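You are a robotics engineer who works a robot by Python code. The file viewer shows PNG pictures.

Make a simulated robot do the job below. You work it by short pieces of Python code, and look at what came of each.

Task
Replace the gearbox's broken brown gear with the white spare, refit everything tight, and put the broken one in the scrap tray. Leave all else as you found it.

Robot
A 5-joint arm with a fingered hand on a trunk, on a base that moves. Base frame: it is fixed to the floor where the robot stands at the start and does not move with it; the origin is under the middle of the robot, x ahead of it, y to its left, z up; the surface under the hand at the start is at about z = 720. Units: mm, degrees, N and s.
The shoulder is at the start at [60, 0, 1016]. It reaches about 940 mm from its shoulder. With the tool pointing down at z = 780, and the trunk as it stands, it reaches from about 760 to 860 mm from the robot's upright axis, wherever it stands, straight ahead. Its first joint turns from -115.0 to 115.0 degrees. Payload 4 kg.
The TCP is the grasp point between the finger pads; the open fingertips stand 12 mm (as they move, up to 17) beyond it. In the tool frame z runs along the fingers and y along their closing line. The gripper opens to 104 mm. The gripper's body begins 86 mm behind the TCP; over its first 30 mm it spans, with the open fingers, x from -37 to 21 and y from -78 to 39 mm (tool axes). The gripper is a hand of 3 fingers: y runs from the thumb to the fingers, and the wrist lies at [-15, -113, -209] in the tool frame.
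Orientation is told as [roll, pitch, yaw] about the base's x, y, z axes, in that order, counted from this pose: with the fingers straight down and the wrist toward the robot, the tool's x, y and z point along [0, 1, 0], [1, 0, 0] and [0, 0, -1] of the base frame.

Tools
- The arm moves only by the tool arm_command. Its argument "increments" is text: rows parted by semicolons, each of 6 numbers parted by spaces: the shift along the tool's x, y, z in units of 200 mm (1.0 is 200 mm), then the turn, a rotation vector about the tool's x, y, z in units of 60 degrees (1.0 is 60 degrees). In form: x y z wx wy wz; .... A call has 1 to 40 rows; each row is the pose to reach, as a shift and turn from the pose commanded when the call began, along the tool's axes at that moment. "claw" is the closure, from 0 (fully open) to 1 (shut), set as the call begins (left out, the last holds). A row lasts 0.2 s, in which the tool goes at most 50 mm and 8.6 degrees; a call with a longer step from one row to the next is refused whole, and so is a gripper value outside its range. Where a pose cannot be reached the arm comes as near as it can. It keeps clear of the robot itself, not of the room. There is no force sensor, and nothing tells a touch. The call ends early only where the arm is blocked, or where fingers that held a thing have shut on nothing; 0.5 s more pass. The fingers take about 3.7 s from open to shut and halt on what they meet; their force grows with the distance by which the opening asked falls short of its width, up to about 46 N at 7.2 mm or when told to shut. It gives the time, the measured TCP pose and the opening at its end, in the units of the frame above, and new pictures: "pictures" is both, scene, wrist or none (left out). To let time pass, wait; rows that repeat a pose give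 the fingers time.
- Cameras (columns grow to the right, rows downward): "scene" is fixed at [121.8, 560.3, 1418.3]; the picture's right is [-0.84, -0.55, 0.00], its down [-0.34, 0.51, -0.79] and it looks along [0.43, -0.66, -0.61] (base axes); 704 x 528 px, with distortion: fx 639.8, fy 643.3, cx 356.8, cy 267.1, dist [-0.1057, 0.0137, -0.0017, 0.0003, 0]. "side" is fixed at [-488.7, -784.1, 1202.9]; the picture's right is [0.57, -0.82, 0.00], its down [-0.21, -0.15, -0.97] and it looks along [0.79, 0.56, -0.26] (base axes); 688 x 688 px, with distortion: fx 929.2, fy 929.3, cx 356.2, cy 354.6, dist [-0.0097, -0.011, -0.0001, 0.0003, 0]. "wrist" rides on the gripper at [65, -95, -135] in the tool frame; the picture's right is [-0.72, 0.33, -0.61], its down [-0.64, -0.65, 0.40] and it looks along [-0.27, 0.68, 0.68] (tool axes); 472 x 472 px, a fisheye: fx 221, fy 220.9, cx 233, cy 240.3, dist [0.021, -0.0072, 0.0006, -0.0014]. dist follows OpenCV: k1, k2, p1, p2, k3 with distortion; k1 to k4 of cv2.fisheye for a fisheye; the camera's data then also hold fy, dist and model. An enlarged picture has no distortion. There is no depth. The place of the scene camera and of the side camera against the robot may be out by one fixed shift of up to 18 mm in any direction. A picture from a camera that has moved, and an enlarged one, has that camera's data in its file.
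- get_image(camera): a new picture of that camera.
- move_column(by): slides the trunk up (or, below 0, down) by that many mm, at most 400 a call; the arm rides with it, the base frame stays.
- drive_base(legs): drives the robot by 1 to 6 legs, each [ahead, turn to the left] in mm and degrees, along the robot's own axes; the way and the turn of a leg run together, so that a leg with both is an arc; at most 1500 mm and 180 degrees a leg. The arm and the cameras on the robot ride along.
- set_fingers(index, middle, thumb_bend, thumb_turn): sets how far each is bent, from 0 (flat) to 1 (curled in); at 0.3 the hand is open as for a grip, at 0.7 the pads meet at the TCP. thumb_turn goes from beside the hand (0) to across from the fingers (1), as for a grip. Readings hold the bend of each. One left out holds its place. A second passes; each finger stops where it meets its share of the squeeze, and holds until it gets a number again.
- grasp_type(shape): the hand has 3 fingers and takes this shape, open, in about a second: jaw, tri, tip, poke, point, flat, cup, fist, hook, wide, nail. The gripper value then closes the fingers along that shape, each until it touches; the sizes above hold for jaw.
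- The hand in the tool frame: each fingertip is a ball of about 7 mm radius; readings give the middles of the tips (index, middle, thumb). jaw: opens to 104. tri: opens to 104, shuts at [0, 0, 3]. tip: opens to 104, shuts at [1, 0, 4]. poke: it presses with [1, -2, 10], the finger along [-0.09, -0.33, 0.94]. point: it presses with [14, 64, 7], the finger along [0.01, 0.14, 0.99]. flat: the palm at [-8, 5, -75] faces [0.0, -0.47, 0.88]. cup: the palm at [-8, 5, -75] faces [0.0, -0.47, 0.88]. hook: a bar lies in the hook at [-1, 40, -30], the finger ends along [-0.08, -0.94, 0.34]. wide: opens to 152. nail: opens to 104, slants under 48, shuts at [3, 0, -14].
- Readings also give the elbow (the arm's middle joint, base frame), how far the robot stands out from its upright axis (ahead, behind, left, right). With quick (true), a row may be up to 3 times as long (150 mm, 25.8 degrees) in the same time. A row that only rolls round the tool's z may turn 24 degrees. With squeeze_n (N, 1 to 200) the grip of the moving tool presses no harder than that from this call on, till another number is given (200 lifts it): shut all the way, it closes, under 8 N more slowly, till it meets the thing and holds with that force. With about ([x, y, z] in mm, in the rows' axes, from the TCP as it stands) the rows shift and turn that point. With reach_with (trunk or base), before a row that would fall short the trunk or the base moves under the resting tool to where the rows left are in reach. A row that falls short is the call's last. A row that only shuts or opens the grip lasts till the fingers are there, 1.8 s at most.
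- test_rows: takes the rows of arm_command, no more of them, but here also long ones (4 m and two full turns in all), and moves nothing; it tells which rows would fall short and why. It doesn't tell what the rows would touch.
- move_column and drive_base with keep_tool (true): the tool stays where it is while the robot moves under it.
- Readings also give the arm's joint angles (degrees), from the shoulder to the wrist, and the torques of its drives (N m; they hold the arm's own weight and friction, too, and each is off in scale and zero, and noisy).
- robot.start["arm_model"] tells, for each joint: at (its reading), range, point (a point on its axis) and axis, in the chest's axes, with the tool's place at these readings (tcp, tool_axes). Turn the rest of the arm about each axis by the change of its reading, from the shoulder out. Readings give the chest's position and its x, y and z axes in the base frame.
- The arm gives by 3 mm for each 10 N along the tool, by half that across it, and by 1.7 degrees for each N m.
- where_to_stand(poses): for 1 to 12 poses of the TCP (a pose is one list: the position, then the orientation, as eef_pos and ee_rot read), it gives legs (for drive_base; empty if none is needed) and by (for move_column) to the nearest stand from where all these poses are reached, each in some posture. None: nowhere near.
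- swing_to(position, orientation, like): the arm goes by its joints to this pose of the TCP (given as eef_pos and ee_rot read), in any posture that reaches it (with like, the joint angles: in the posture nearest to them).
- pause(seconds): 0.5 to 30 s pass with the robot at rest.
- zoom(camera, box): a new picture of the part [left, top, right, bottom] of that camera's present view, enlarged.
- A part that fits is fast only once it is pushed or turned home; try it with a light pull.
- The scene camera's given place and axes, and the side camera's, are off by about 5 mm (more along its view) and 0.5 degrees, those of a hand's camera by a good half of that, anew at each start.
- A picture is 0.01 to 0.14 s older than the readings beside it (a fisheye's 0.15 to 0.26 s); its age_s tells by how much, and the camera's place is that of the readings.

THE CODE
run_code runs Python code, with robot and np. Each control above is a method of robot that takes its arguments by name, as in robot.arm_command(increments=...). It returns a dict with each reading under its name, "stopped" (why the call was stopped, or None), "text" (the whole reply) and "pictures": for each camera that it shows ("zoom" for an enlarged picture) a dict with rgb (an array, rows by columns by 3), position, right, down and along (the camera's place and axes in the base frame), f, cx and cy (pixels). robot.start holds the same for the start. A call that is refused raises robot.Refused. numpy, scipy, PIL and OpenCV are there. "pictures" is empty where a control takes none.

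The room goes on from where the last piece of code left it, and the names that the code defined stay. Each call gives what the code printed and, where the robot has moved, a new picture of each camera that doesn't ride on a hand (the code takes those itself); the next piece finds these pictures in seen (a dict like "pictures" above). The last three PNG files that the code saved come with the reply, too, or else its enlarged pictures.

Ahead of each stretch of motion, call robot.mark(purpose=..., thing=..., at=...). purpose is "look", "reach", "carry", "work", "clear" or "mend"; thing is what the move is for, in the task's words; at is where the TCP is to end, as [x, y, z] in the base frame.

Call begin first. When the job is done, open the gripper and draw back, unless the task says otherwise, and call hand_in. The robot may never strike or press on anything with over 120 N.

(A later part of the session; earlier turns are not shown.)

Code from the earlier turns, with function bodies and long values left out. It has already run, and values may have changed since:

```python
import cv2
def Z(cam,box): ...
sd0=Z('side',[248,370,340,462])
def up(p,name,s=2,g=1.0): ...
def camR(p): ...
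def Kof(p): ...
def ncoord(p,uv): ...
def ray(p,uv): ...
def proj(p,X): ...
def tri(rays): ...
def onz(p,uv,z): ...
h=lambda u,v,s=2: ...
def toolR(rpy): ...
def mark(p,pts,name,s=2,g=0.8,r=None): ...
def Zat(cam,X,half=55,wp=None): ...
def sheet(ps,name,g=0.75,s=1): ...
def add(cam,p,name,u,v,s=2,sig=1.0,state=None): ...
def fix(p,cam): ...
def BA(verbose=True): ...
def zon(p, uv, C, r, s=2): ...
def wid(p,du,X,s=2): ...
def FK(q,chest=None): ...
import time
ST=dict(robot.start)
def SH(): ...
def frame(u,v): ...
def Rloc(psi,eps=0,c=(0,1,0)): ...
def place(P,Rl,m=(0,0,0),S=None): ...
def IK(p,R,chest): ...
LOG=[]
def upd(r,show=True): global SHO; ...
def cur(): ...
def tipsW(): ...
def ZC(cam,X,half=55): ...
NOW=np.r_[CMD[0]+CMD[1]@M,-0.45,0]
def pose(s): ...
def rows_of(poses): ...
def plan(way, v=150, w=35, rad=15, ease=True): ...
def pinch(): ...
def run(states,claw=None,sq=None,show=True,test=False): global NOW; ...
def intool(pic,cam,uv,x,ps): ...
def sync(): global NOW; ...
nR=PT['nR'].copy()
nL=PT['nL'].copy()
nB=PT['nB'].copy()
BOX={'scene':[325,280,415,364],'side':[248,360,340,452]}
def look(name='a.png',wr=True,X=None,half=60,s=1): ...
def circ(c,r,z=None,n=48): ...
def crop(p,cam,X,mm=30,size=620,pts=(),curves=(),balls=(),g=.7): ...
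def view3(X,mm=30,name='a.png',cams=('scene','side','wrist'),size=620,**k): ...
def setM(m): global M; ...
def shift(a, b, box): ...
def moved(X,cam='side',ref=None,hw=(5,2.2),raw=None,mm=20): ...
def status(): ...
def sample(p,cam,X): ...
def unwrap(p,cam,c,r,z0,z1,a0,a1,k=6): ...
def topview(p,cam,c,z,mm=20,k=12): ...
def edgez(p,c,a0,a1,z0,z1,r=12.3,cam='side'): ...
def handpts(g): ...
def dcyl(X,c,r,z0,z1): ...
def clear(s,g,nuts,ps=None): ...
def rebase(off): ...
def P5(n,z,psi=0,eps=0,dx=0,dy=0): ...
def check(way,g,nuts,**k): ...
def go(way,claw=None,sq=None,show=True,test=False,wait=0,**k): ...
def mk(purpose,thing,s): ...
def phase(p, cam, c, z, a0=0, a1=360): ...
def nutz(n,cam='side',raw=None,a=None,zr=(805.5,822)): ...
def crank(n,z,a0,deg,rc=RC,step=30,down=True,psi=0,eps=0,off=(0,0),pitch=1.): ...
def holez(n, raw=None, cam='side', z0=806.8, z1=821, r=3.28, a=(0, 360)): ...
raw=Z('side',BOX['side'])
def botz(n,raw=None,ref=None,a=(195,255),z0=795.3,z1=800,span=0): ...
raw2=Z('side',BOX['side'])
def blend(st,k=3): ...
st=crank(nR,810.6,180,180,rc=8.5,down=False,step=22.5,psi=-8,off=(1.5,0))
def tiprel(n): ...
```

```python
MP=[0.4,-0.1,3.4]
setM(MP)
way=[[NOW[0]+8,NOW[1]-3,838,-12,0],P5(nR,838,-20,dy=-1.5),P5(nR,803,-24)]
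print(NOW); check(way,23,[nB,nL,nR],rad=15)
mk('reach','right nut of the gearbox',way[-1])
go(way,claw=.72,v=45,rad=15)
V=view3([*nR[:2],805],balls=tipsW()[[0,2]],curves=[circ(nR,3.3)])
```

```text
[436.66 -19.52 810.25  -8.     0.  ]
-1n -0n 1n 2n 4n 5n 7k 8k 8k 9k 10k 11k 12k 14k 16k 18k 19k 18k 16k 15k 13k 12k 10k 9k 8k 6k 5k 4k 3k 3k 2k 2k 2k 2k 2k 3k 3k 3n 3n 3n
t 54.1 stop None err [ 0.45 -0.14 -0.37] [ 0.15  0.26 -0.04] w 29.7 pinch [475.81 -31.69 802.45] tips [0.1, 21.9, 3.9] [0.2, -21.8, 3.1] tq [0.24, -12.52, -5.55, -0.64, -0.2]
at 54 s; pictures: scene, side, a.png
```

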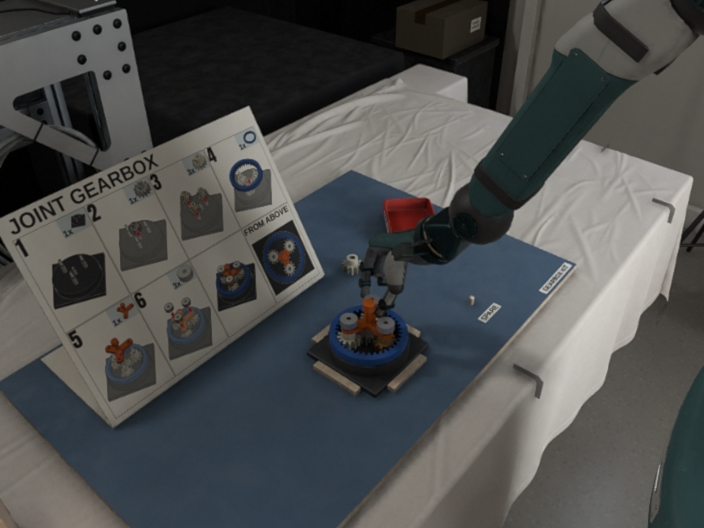

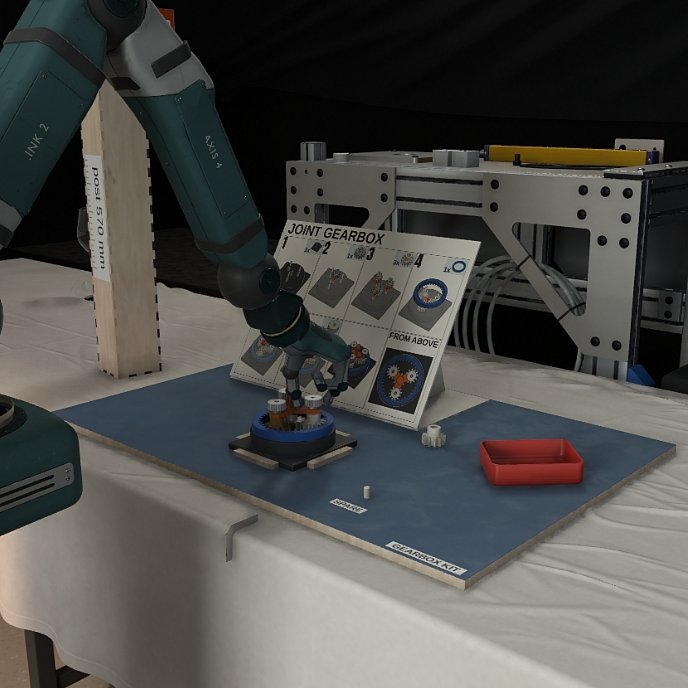

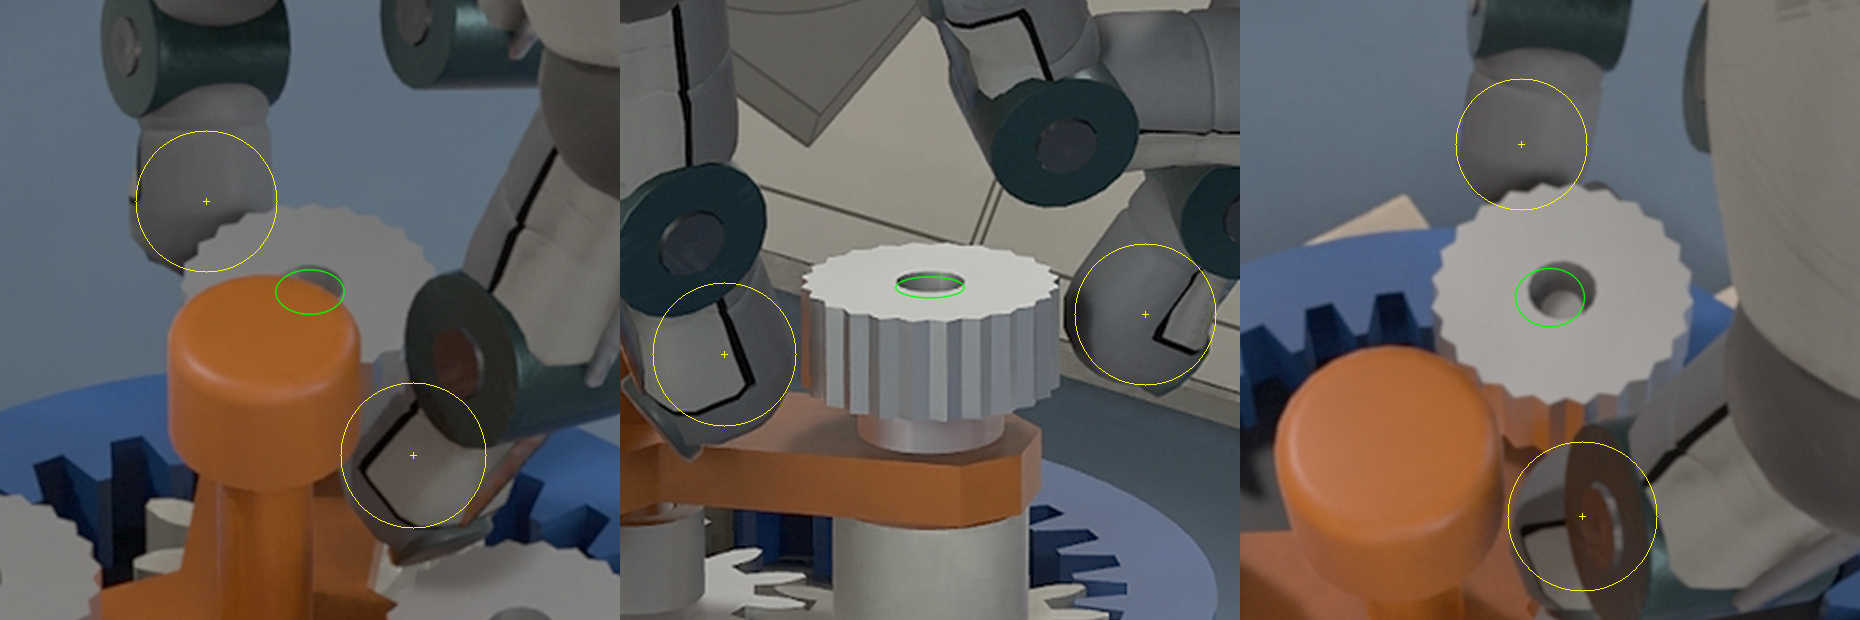

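```python
mk('work','right nut of the gearbox',P5(nR,804,38,-3))
go([P5(nR,804.2,38,-3)],claw=1,sq=12,wait=1,w=33)
raw=Z('side',BOX['side']); print(edgez(raw,nR,252,280,805.5,812)-807.35); status()
V=view3([*nR[:2],805],curves=[circ(nR,12.5),circ(nR,12.5,808.3)])
```

```text
t 59.5 stop None err [1.06 0.01 0.06] [ 0.03  0.02 -0.06] w 20.3 pinch [475.92 -32.01 804.96] tips [-0.2, 15.6, 3.3] [-0.2, -17.5, 2.7] tq [-0.57, -14.76, -6.97, -1.43, -0.18]
0.6268310936668513
 side (right,up,q): nR [  2.96 -16.97   0.47] nB [0.04 0.04 0.89] | scene nL [-0.06  0.06  0.99] nB [0.01 0.03 0.91]
at 60 s; pictures: scene, side, a.png
```

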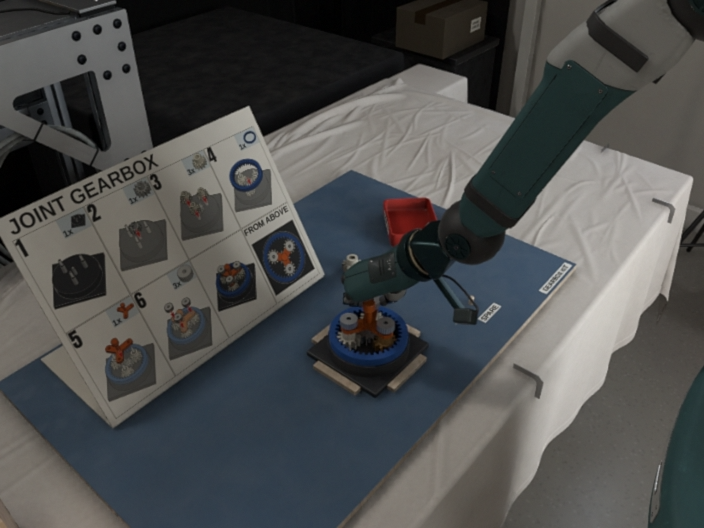

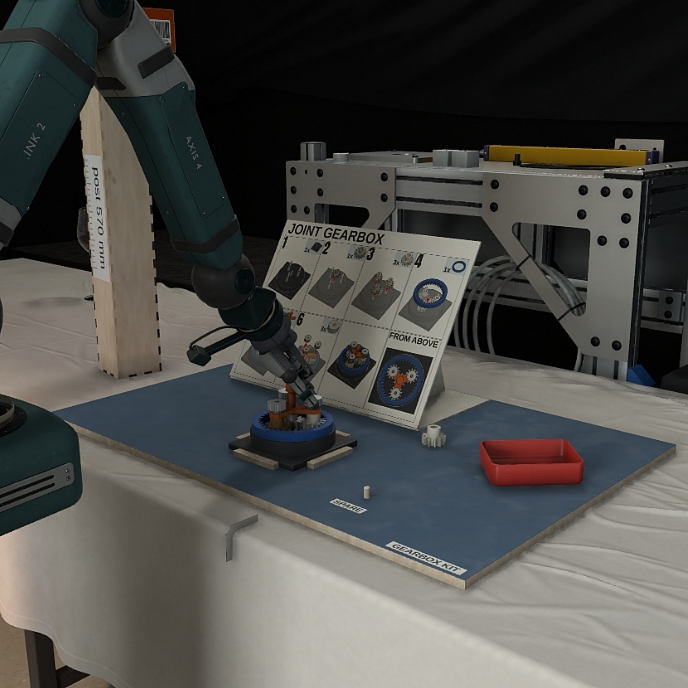

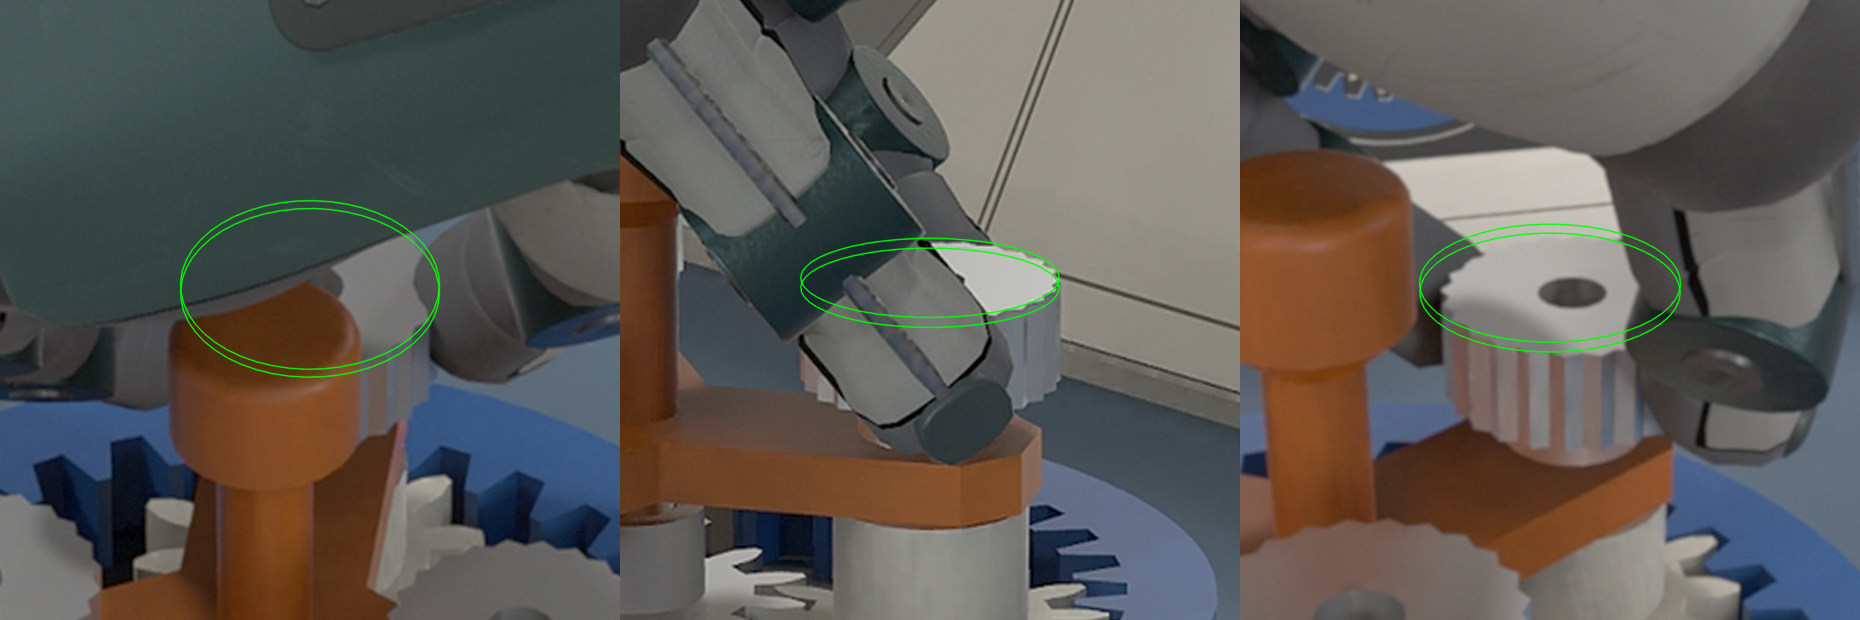

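```python
mk('reach','right nut of the gearbox',P5(nR,838,0,-8,dx=-45))
go([P5(nR,836,28,-3),P5(nR,845,0,-8,dx=-50,dy=2)],claw=.71,wait=1,v=90,w=35,rad=20)
r=upd(robot.set_fingers(index=.35,thumb_bend=.3))
V=view3(tipsW()[0]+[-20,0,15],mm=55,balls=tipsW())
print(holez(nR)[0]-807.298)
```

```text
t 63.6 stop None err [-0.38 -0.14  0.35] [ 0.    0.   -0.21] w 29.8 pinch [424.64 -30.11 844.93] tips [0.0, 22.2, 4.4] [-0.6, -22.8, 3.3] tq [-0.18, -11.72, -6.16, -0.5, -0.14]
{'stopped': None, 'clock': 64.9, 'eef_pos': [425.5, -29.7, 848.7], 'ee_rot': [0.0, 8.0, -5.6], 'grip_width': 88.4, 'bend': [0.38, 0.93, 0.35, 1.0], 'fingertips': [[5.7, 47.8, 4.6], [-9.7, -3.9, -47.2], [-5.3, -54.2, 2.0]], 'joint angles': [5.5, 17.3, 0.0, 125.0, 0.0, 8.6, 0.1], 'joint torques': [0.14, -11.22, 0.13, -6.3, 0.0, -0.42, -0.17], 'chest position': [-100.9, 0.7, 1016.4]}
0.6779999999999973
at 65 s; pictures: scene, side, a.png
```

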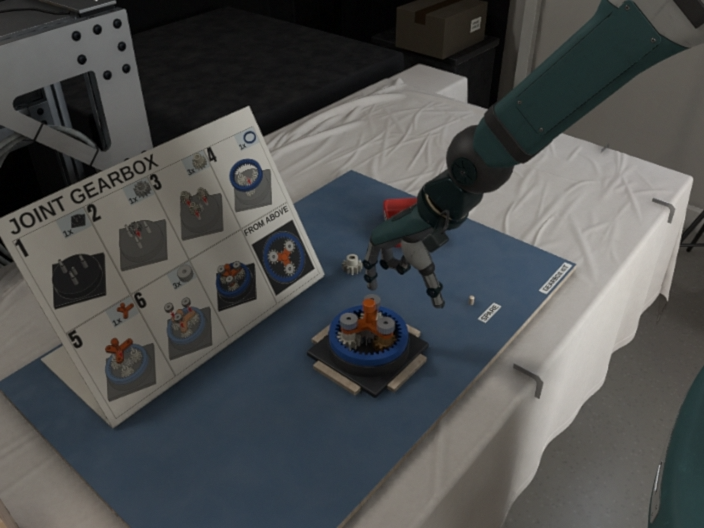

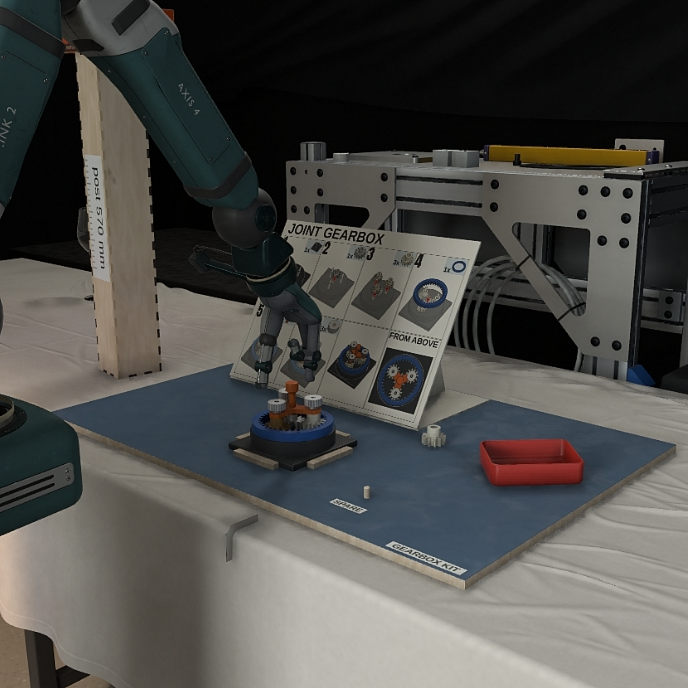

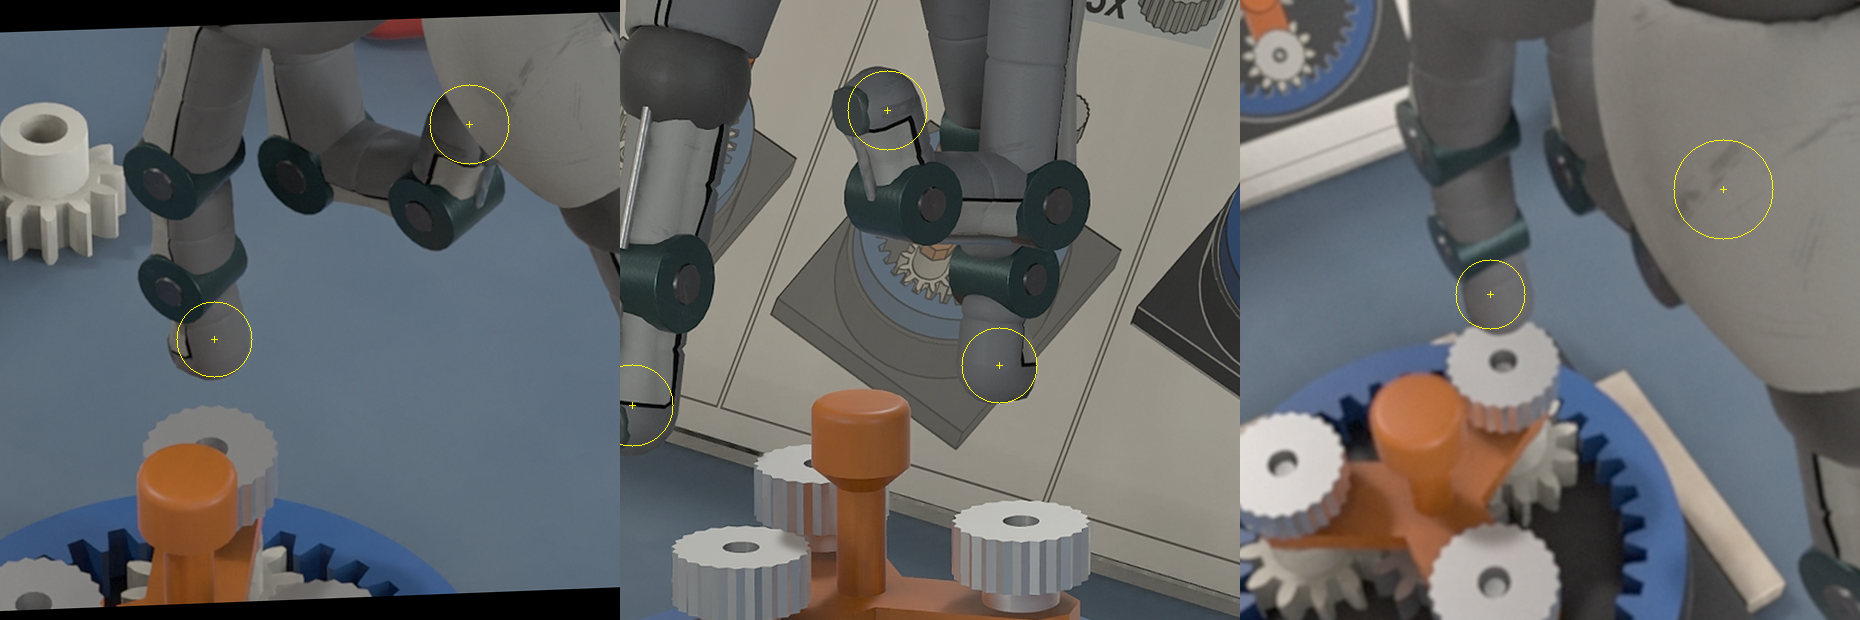

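```python
r=robot.get_image(camera='side'); print(r['text'], list(r.keys()))
def vray(v,u,w): return ray(v,(u,w))
V=view3(tipsW()[0],mm=20,balls=tipsW()[[0]])
```

```text
taken ['stopped', 'text', 'taken', 'pictures']
at 65 s; pictures: a.png
```

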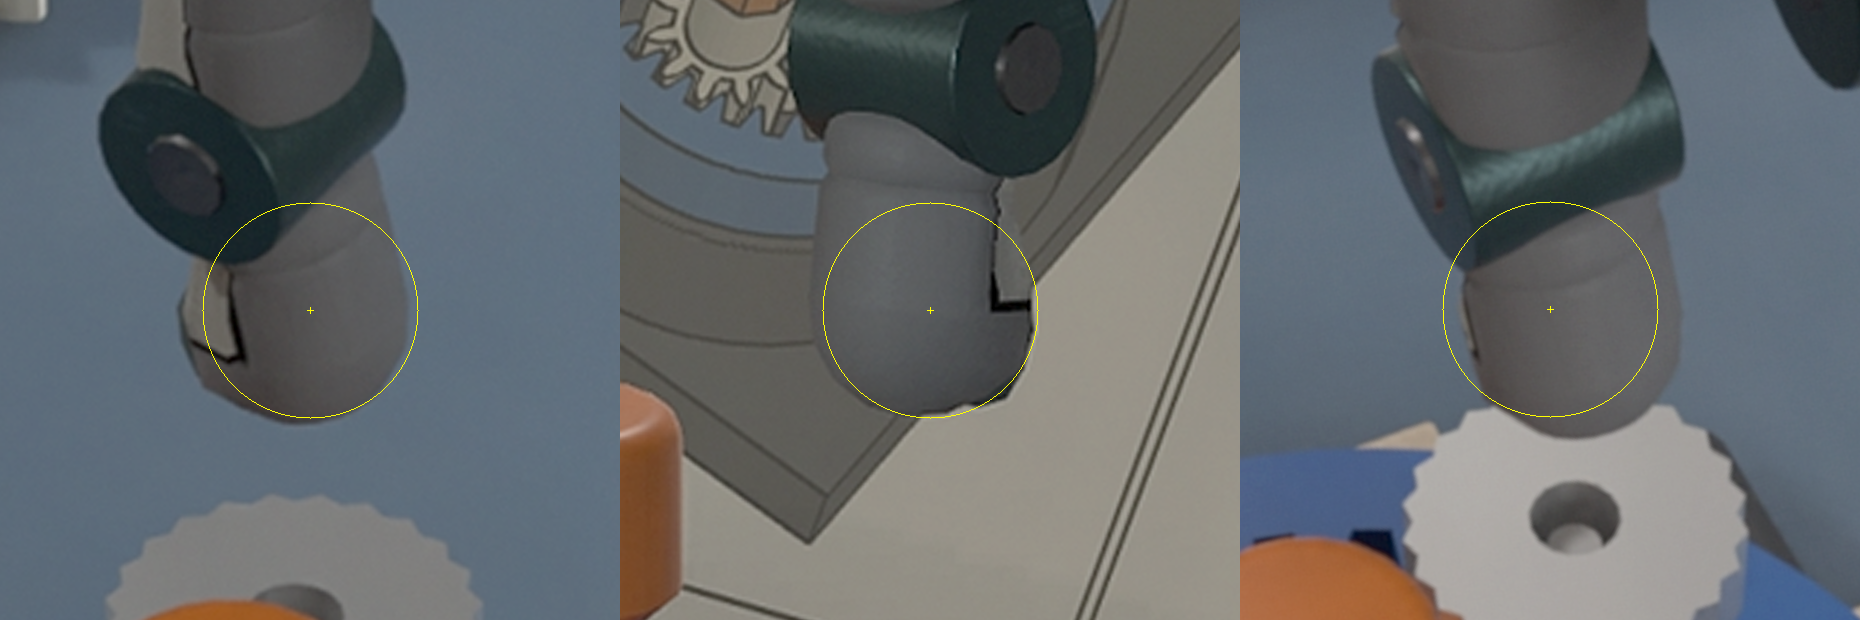

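```python
_handpts=handpts
def handpts(g):
    if g!='open': return _handpts(g)
    a=_handpts(47.8); b=_handpts(54.2); nT=6+6+36+1+6+1; nI=6+6+36+36+6
    H=a.copy(); H[:nT]=b[:nT]; H[:nT,0]-=4; H[nT:nT+nI,0]+=5*np.clip(1+H[nT:nT+nI,2]/80,0,1); return H
MI=[5.7,47.8,3.6]; setM(MI)
def pol(n,a,r,z,psi=0,eps=-8,off=(0,0)): return [n[0]+off[0]+r*np.cos(np.radians(a)),n[1]+off[1]+r*np.sin(np.radians(a)),z,psi,eps]
for nm,n,oth in(('R',nR,[nB,nL]),('L',nL,[nB,nR])):
    print(nm,' '.join('%d:%.0f%s'%(a,*(lambda c:(c[0],c[1][0]))(clear(pol(n,a,19,804),'open',oth))) for a in range(0,360,10)))
mk('work','right nut of the gearbox',pol(nR,270,16.5,803.8))
st=plan([pol(nR,180,21.5,822),pol(nR,180,21.5,803.8)],v=60,rad=8)
st=np.vstack([st,[pol(nR,182,16.5,803.8)],[pol(nR,a,16.5,803.8) for a in(200,223,246,270)]])
run(st,sq=200)
raw=Z('side',BOX['side']);print(holez(nR,raw)[0]-807.298,botz(nR,raw,a=(170,230))-797.21,tiprel(nR)); status()
V=view3([*nR[:2],805],balls=tipsW()[[0]],curves=[circ(nR,3.3)])
```

```text
R 0:10a 10:10a 20:10a 30:10a 40:9a 50:9a 60:8a 70:5k 80:2k 90:-1k 100:-4k 110:-6k 120:-6k 130:-5k 140:-3k 150:-0k 160:3k 170:6k 180:8a 190:9a 200:9a 210:9a 220:9a 230:9a 240:9a 250:9a 260:9a 270:10a 280:10a 290:10a 300:10a 310:10a 320:10a 330:10a 340:10a 350:10a
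L 0:9k 10:10k 20:10a 30:10a 40:10a 50:10a 60:10a 70:9a 80:9a 90:9a 100:9a 110:9k 120:8k 130:7k 140:6k 150:5k 160:5k 170:5k 180:5k 190:4k 200:2k 210:-1k 220:-3k 230:-6k 240:-5k 250:-3k 260:0k 270:3k 280:4k 290:5k 300:6k 310:7k 320:7k 330:8k 340:8k 350:8k
t 67.5 stop None err [-0.48  0.2   0.48] [-0.05 -0.4   0.18] w 104.7 pinch [427.28 -48.96 813.26] tips [2.0, 59.6, 2.0] [-6.0, -59.6, 0.5] tq [0.6, -11.33, -5.99, -0.38, -0.19]
0.6720000000000255 0.6899999999999409 tip rel [ 10.92 -21.39  -2.66] r 24.0 ang -63
 side (right,up,q): nR [0.06 0.68 0.98] nB [ 10.31 -14.26   0.46] | scene nL [-0.09  0.08  0.99] nB [-0.08  0.05  0.99]
at 68 s; pictures: scene, side, a.png
```

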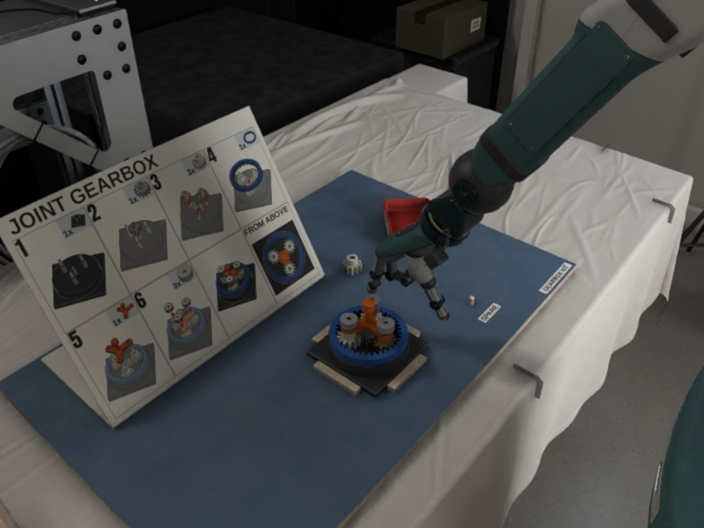

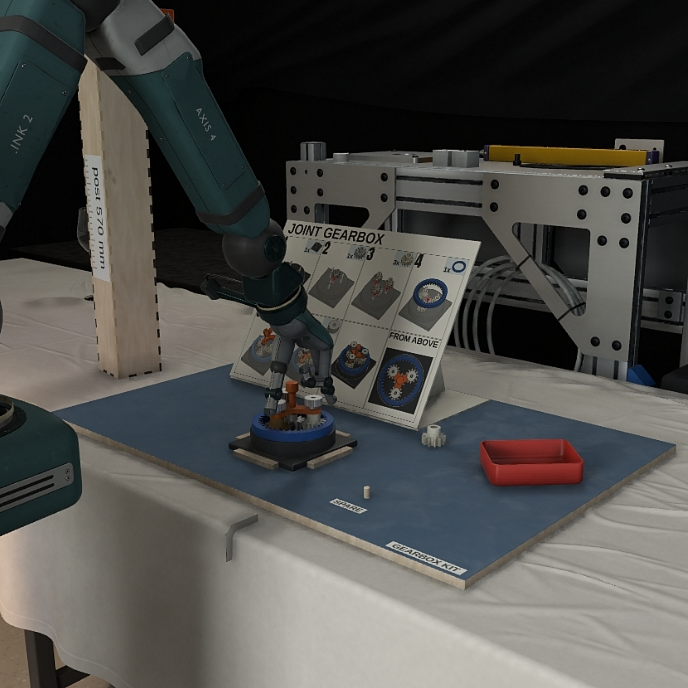

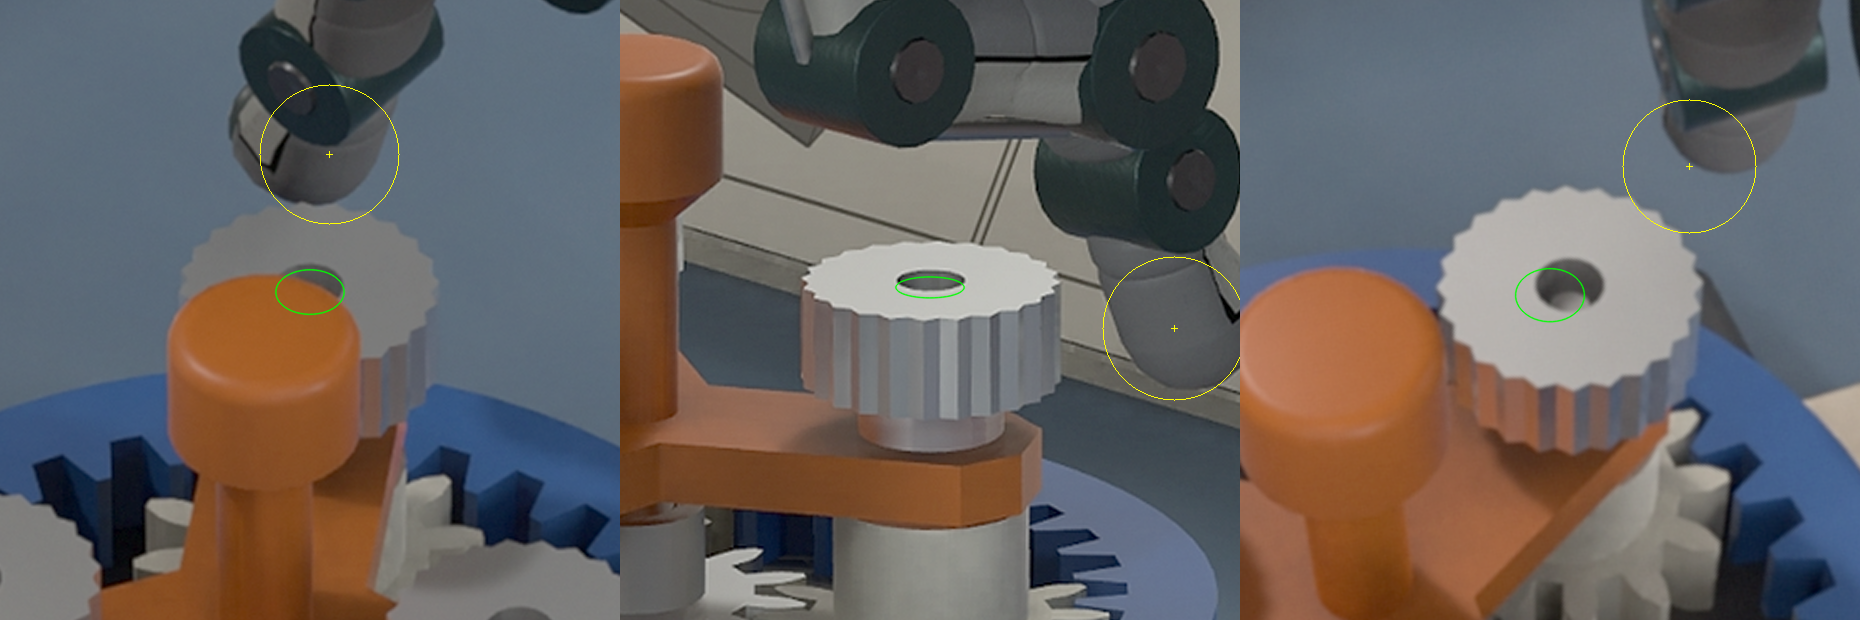

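```python
print(ST['bend'],ST['shape'])
setM([2,60,1.5])
st=[pol(nR,-60,17,804,eps=-10)]+[pol(nR,a,16,804,eps=-12) for a in(-45,-25,-5,15)]
run(np.array(st))
raw=Z('side',BOX['side']);print(holez(nR,raw)[0]-807.298,botz(nR,raw,a=(170,230))-797.21,tiprel(nR),ST['bend']); status()
V=view3([*nR[:2],805],balls=tipsW()[[0]],curves=[circ(nR,3.3)])
```

```text
[0.28, 0.93, 0.3, 1.0] fingers
t 68.9 stop None err [ 0.63 -0.57 -0.04] [ 0.09 -0.11  0.03] w 118.3 pinch [440.47 -20.86 818.47] tips [15.1, 73.1, -4.5] [-6.0, -59.6, 0.5] tq [-0.09, -12.96, -5.82, -0.42, -0.17]
0.7899999999999636 0.8199999999999363 tip rel [31.22 15.48 -0.04] r 34.8 ang 26 [0.19, 0.93, 0.3, 1.0]
 side (right,up,q): nR [0.01 0.8  0.58] nB [0.08 0.05 0.98] | scene nL [-0.09  0.07  0.99] nB [-0.07  0.04  0.99]
at 69 s; pictures: scene, side, a.png
```

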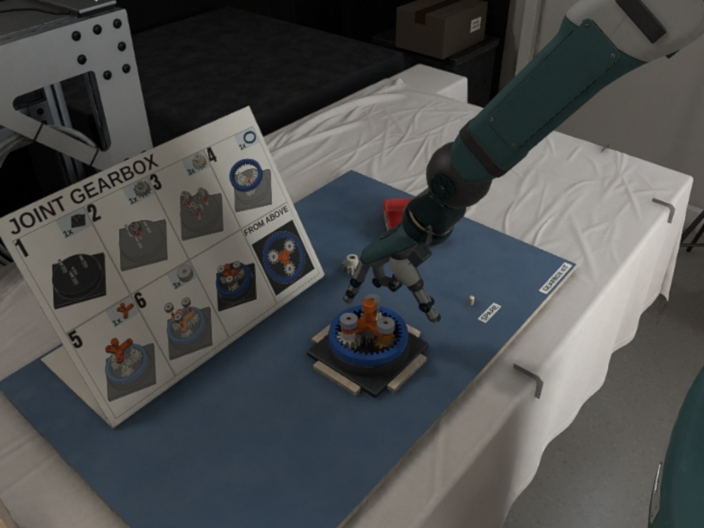

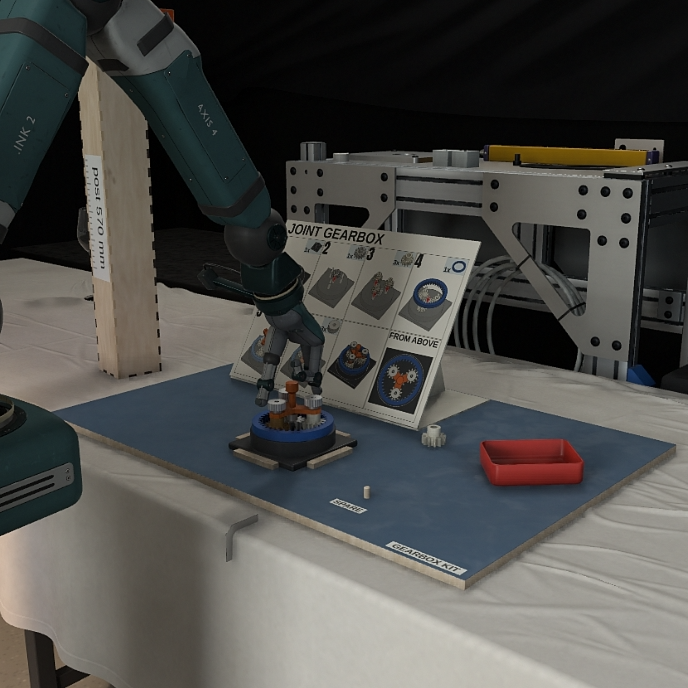

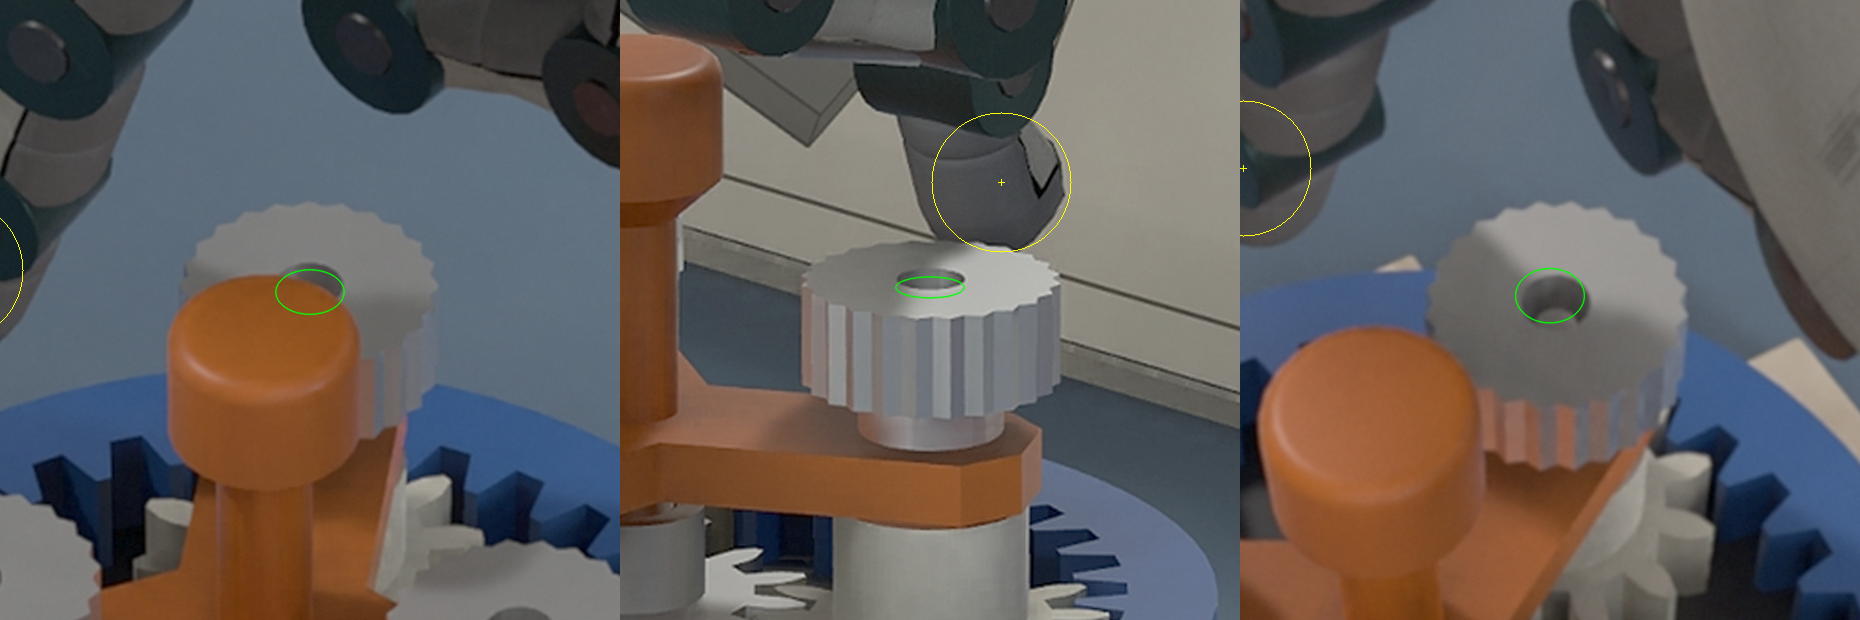

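```python
r=upd(robot.set_fingers(index=.30)); time.sleep(1.0)
print(tiprel(nR)); status()
V=view3([*nR[:2],805],balls=tipsW()[[0]],curves=[circ(nR,3.3)])
```

```text
{'stopped': None, 'clock': 70.2, 'eef_pos': [434.3, -23.9, 818.1], 'ee_rot': [-0.1, 11.7, -4.7], 'grip_width': 101.3, 'bend': [0.32, 0.93, 0.3, 1.0], 'fingertips': [[5.5, 56.9, 2.7], [-9.7, -3.9, -47.2], [-6.0, -59.6, 0.5]], 'joint angles': [4.7, 23.4, 0.0, 121.0, 0.0, 10.3, 0.0], 'joint torques': [1.09, -11.13, 0.16, -3.02, -0.01, 1.13, -0.21], 'chest position': [-98.6, 0.1, 1016.6]}
tip rel [14.38  8.36 -3.39] r 16.6 ang 30
 side (right,up,q): nR [  3.4  -17.27   0.55] nB [0.07 0.04 0.99] | scene nL [-0.07  0.08  0.99] nB [-0.05  0.05  0.99]
at 71 s; pictures: scene, side, a.png
```

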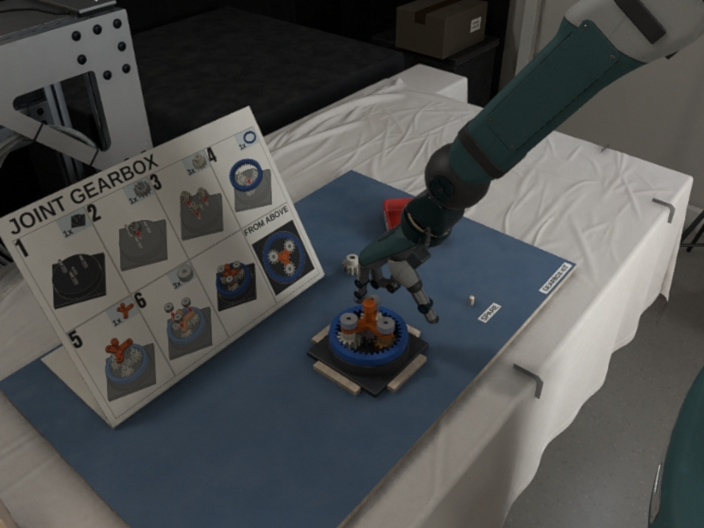

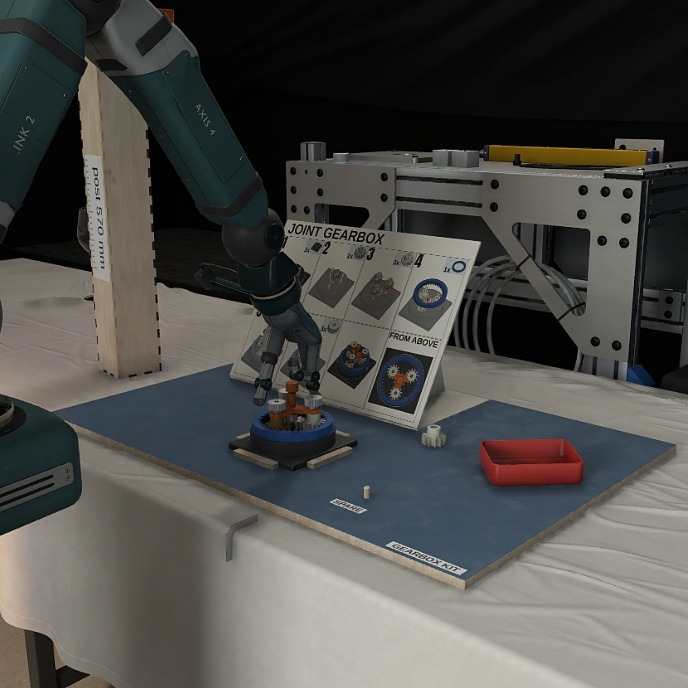

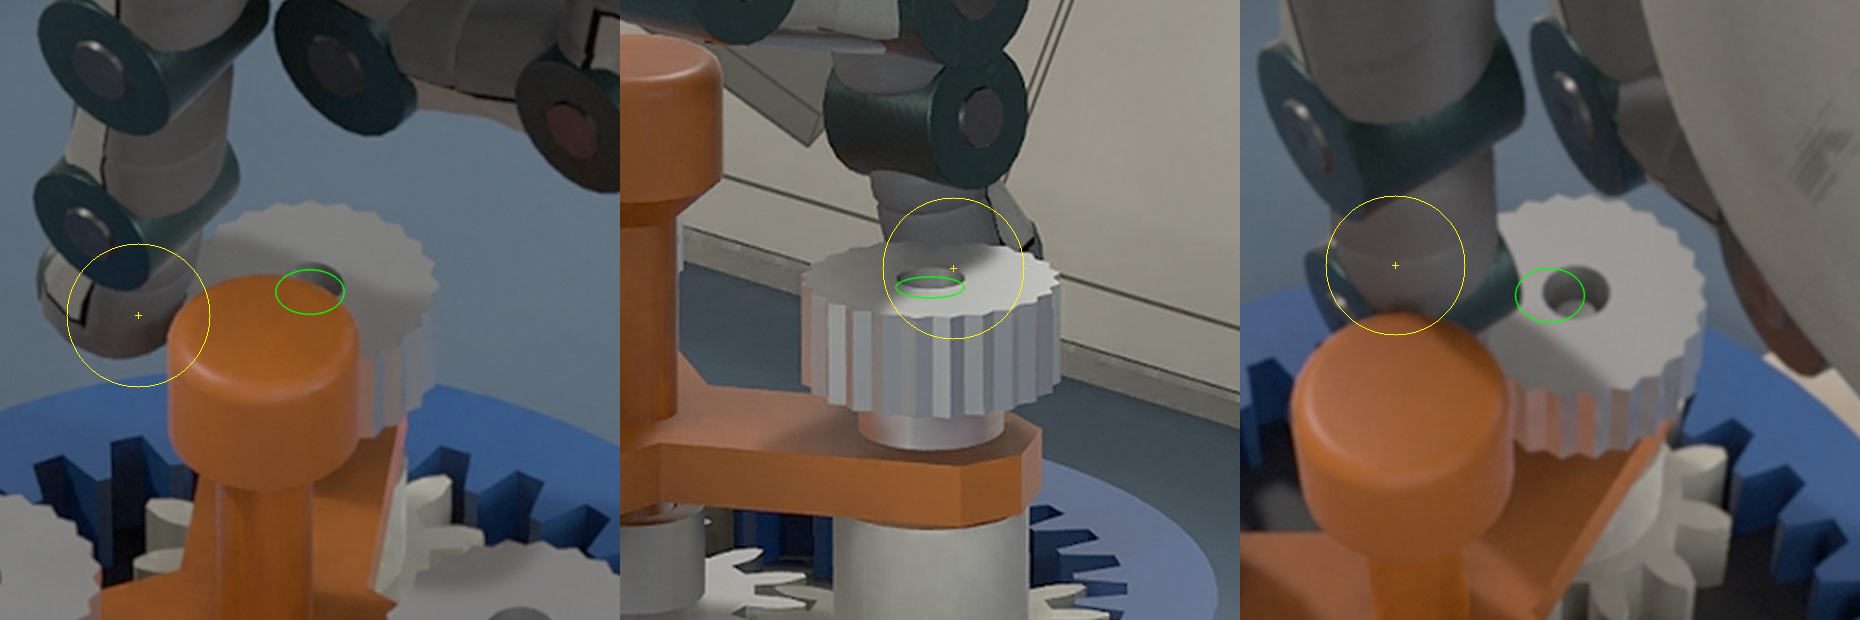

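```python
V=view3([*nR[:2],815],mm=45,balls=tipsW()[[0]],curves=[circ(nR,3.3)])
V2=view3([*nR[:2],805],name='b.png')
```

```text
at 71 s; pictures: a.png, b.png
```

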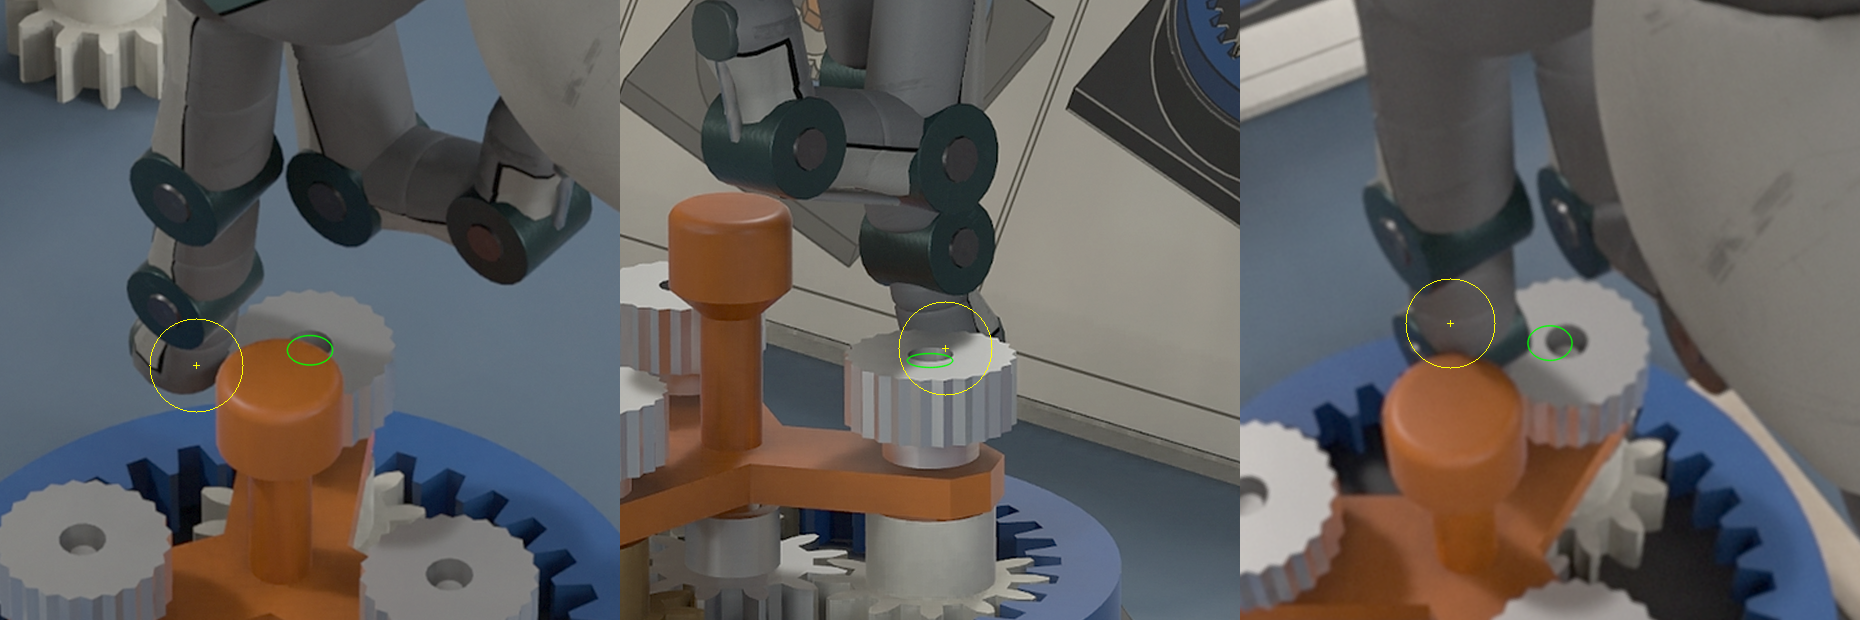

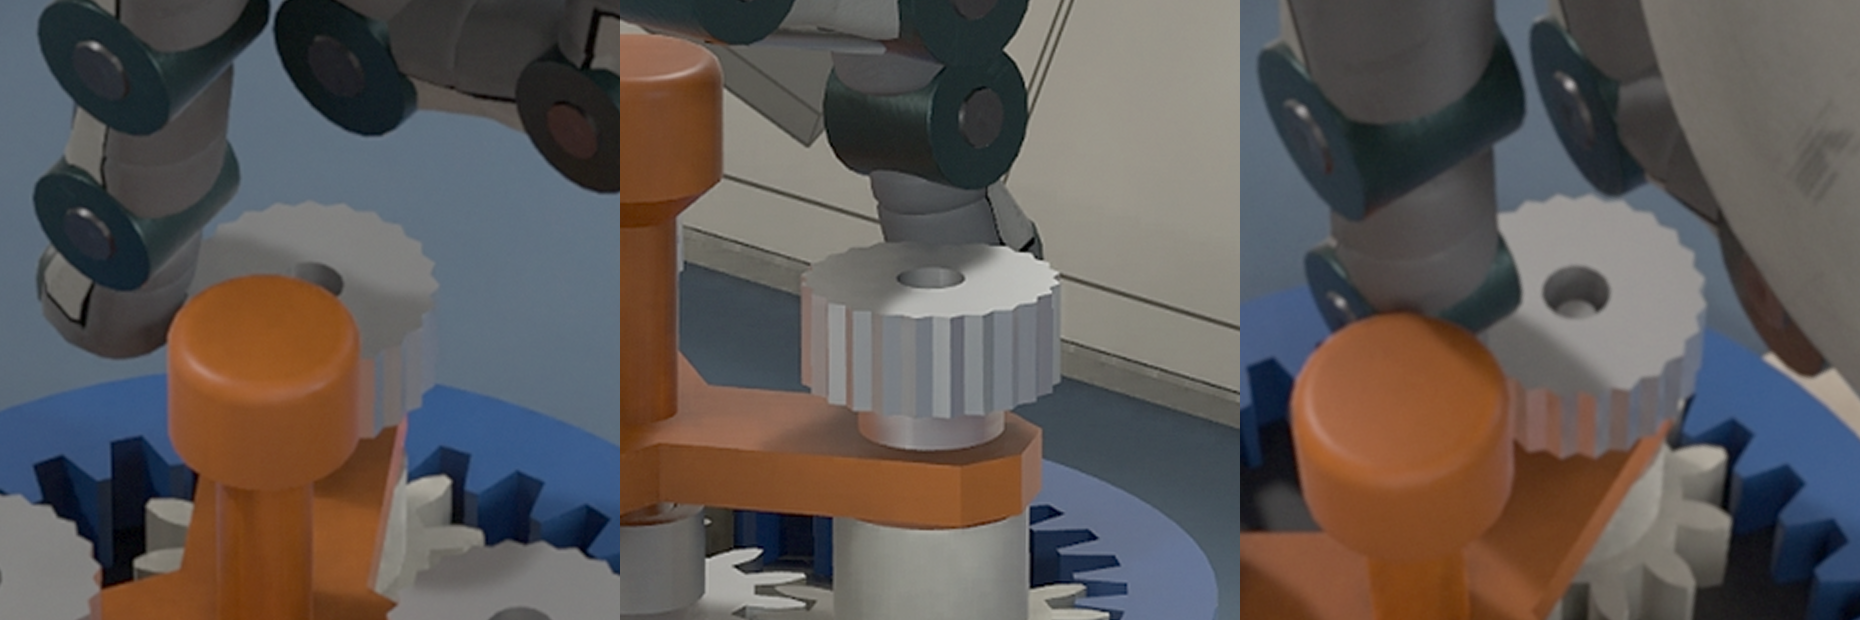

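```python
for i in range(2):
    r=upd(robot.pause(seconds=.5),False); print(r['clock'],r['bend'],r['fingertips'][0],r['grip_width'],r['joint torques'],r['eef_pos'])
V=view3([*nR[:2],815],mm=45,balls=tipsW()[[0]],curves=[circ(nR,3.3)]); status()
```

```text
71.5 [0.28, 0.93, 0.3, 1.0] [3.8, 61.2, 1.9] 105.4 [0.34, -11.86, 0.15, -4.37, -0.02, 0.49, -0.18] [433.8, -24.3, 818.4]
72.0 [0.32, 0.93, 0.3, 1.0] [9.7, 53.5, 3.7] 99.1 [0.44, -11.67, 0.09, -3.73, 0.0, 0.59, -0.25] [435.3, -25.0, 818.3]
 side (right,up,q): nR [  3.26 -17.25   0.57] nB [0.07 0.04 0.98] | scene nL [-0.05  0.07  0.99] nB [-0.04  0.03  0.99]
at 72 s; pictures: scene, side, a.png
```

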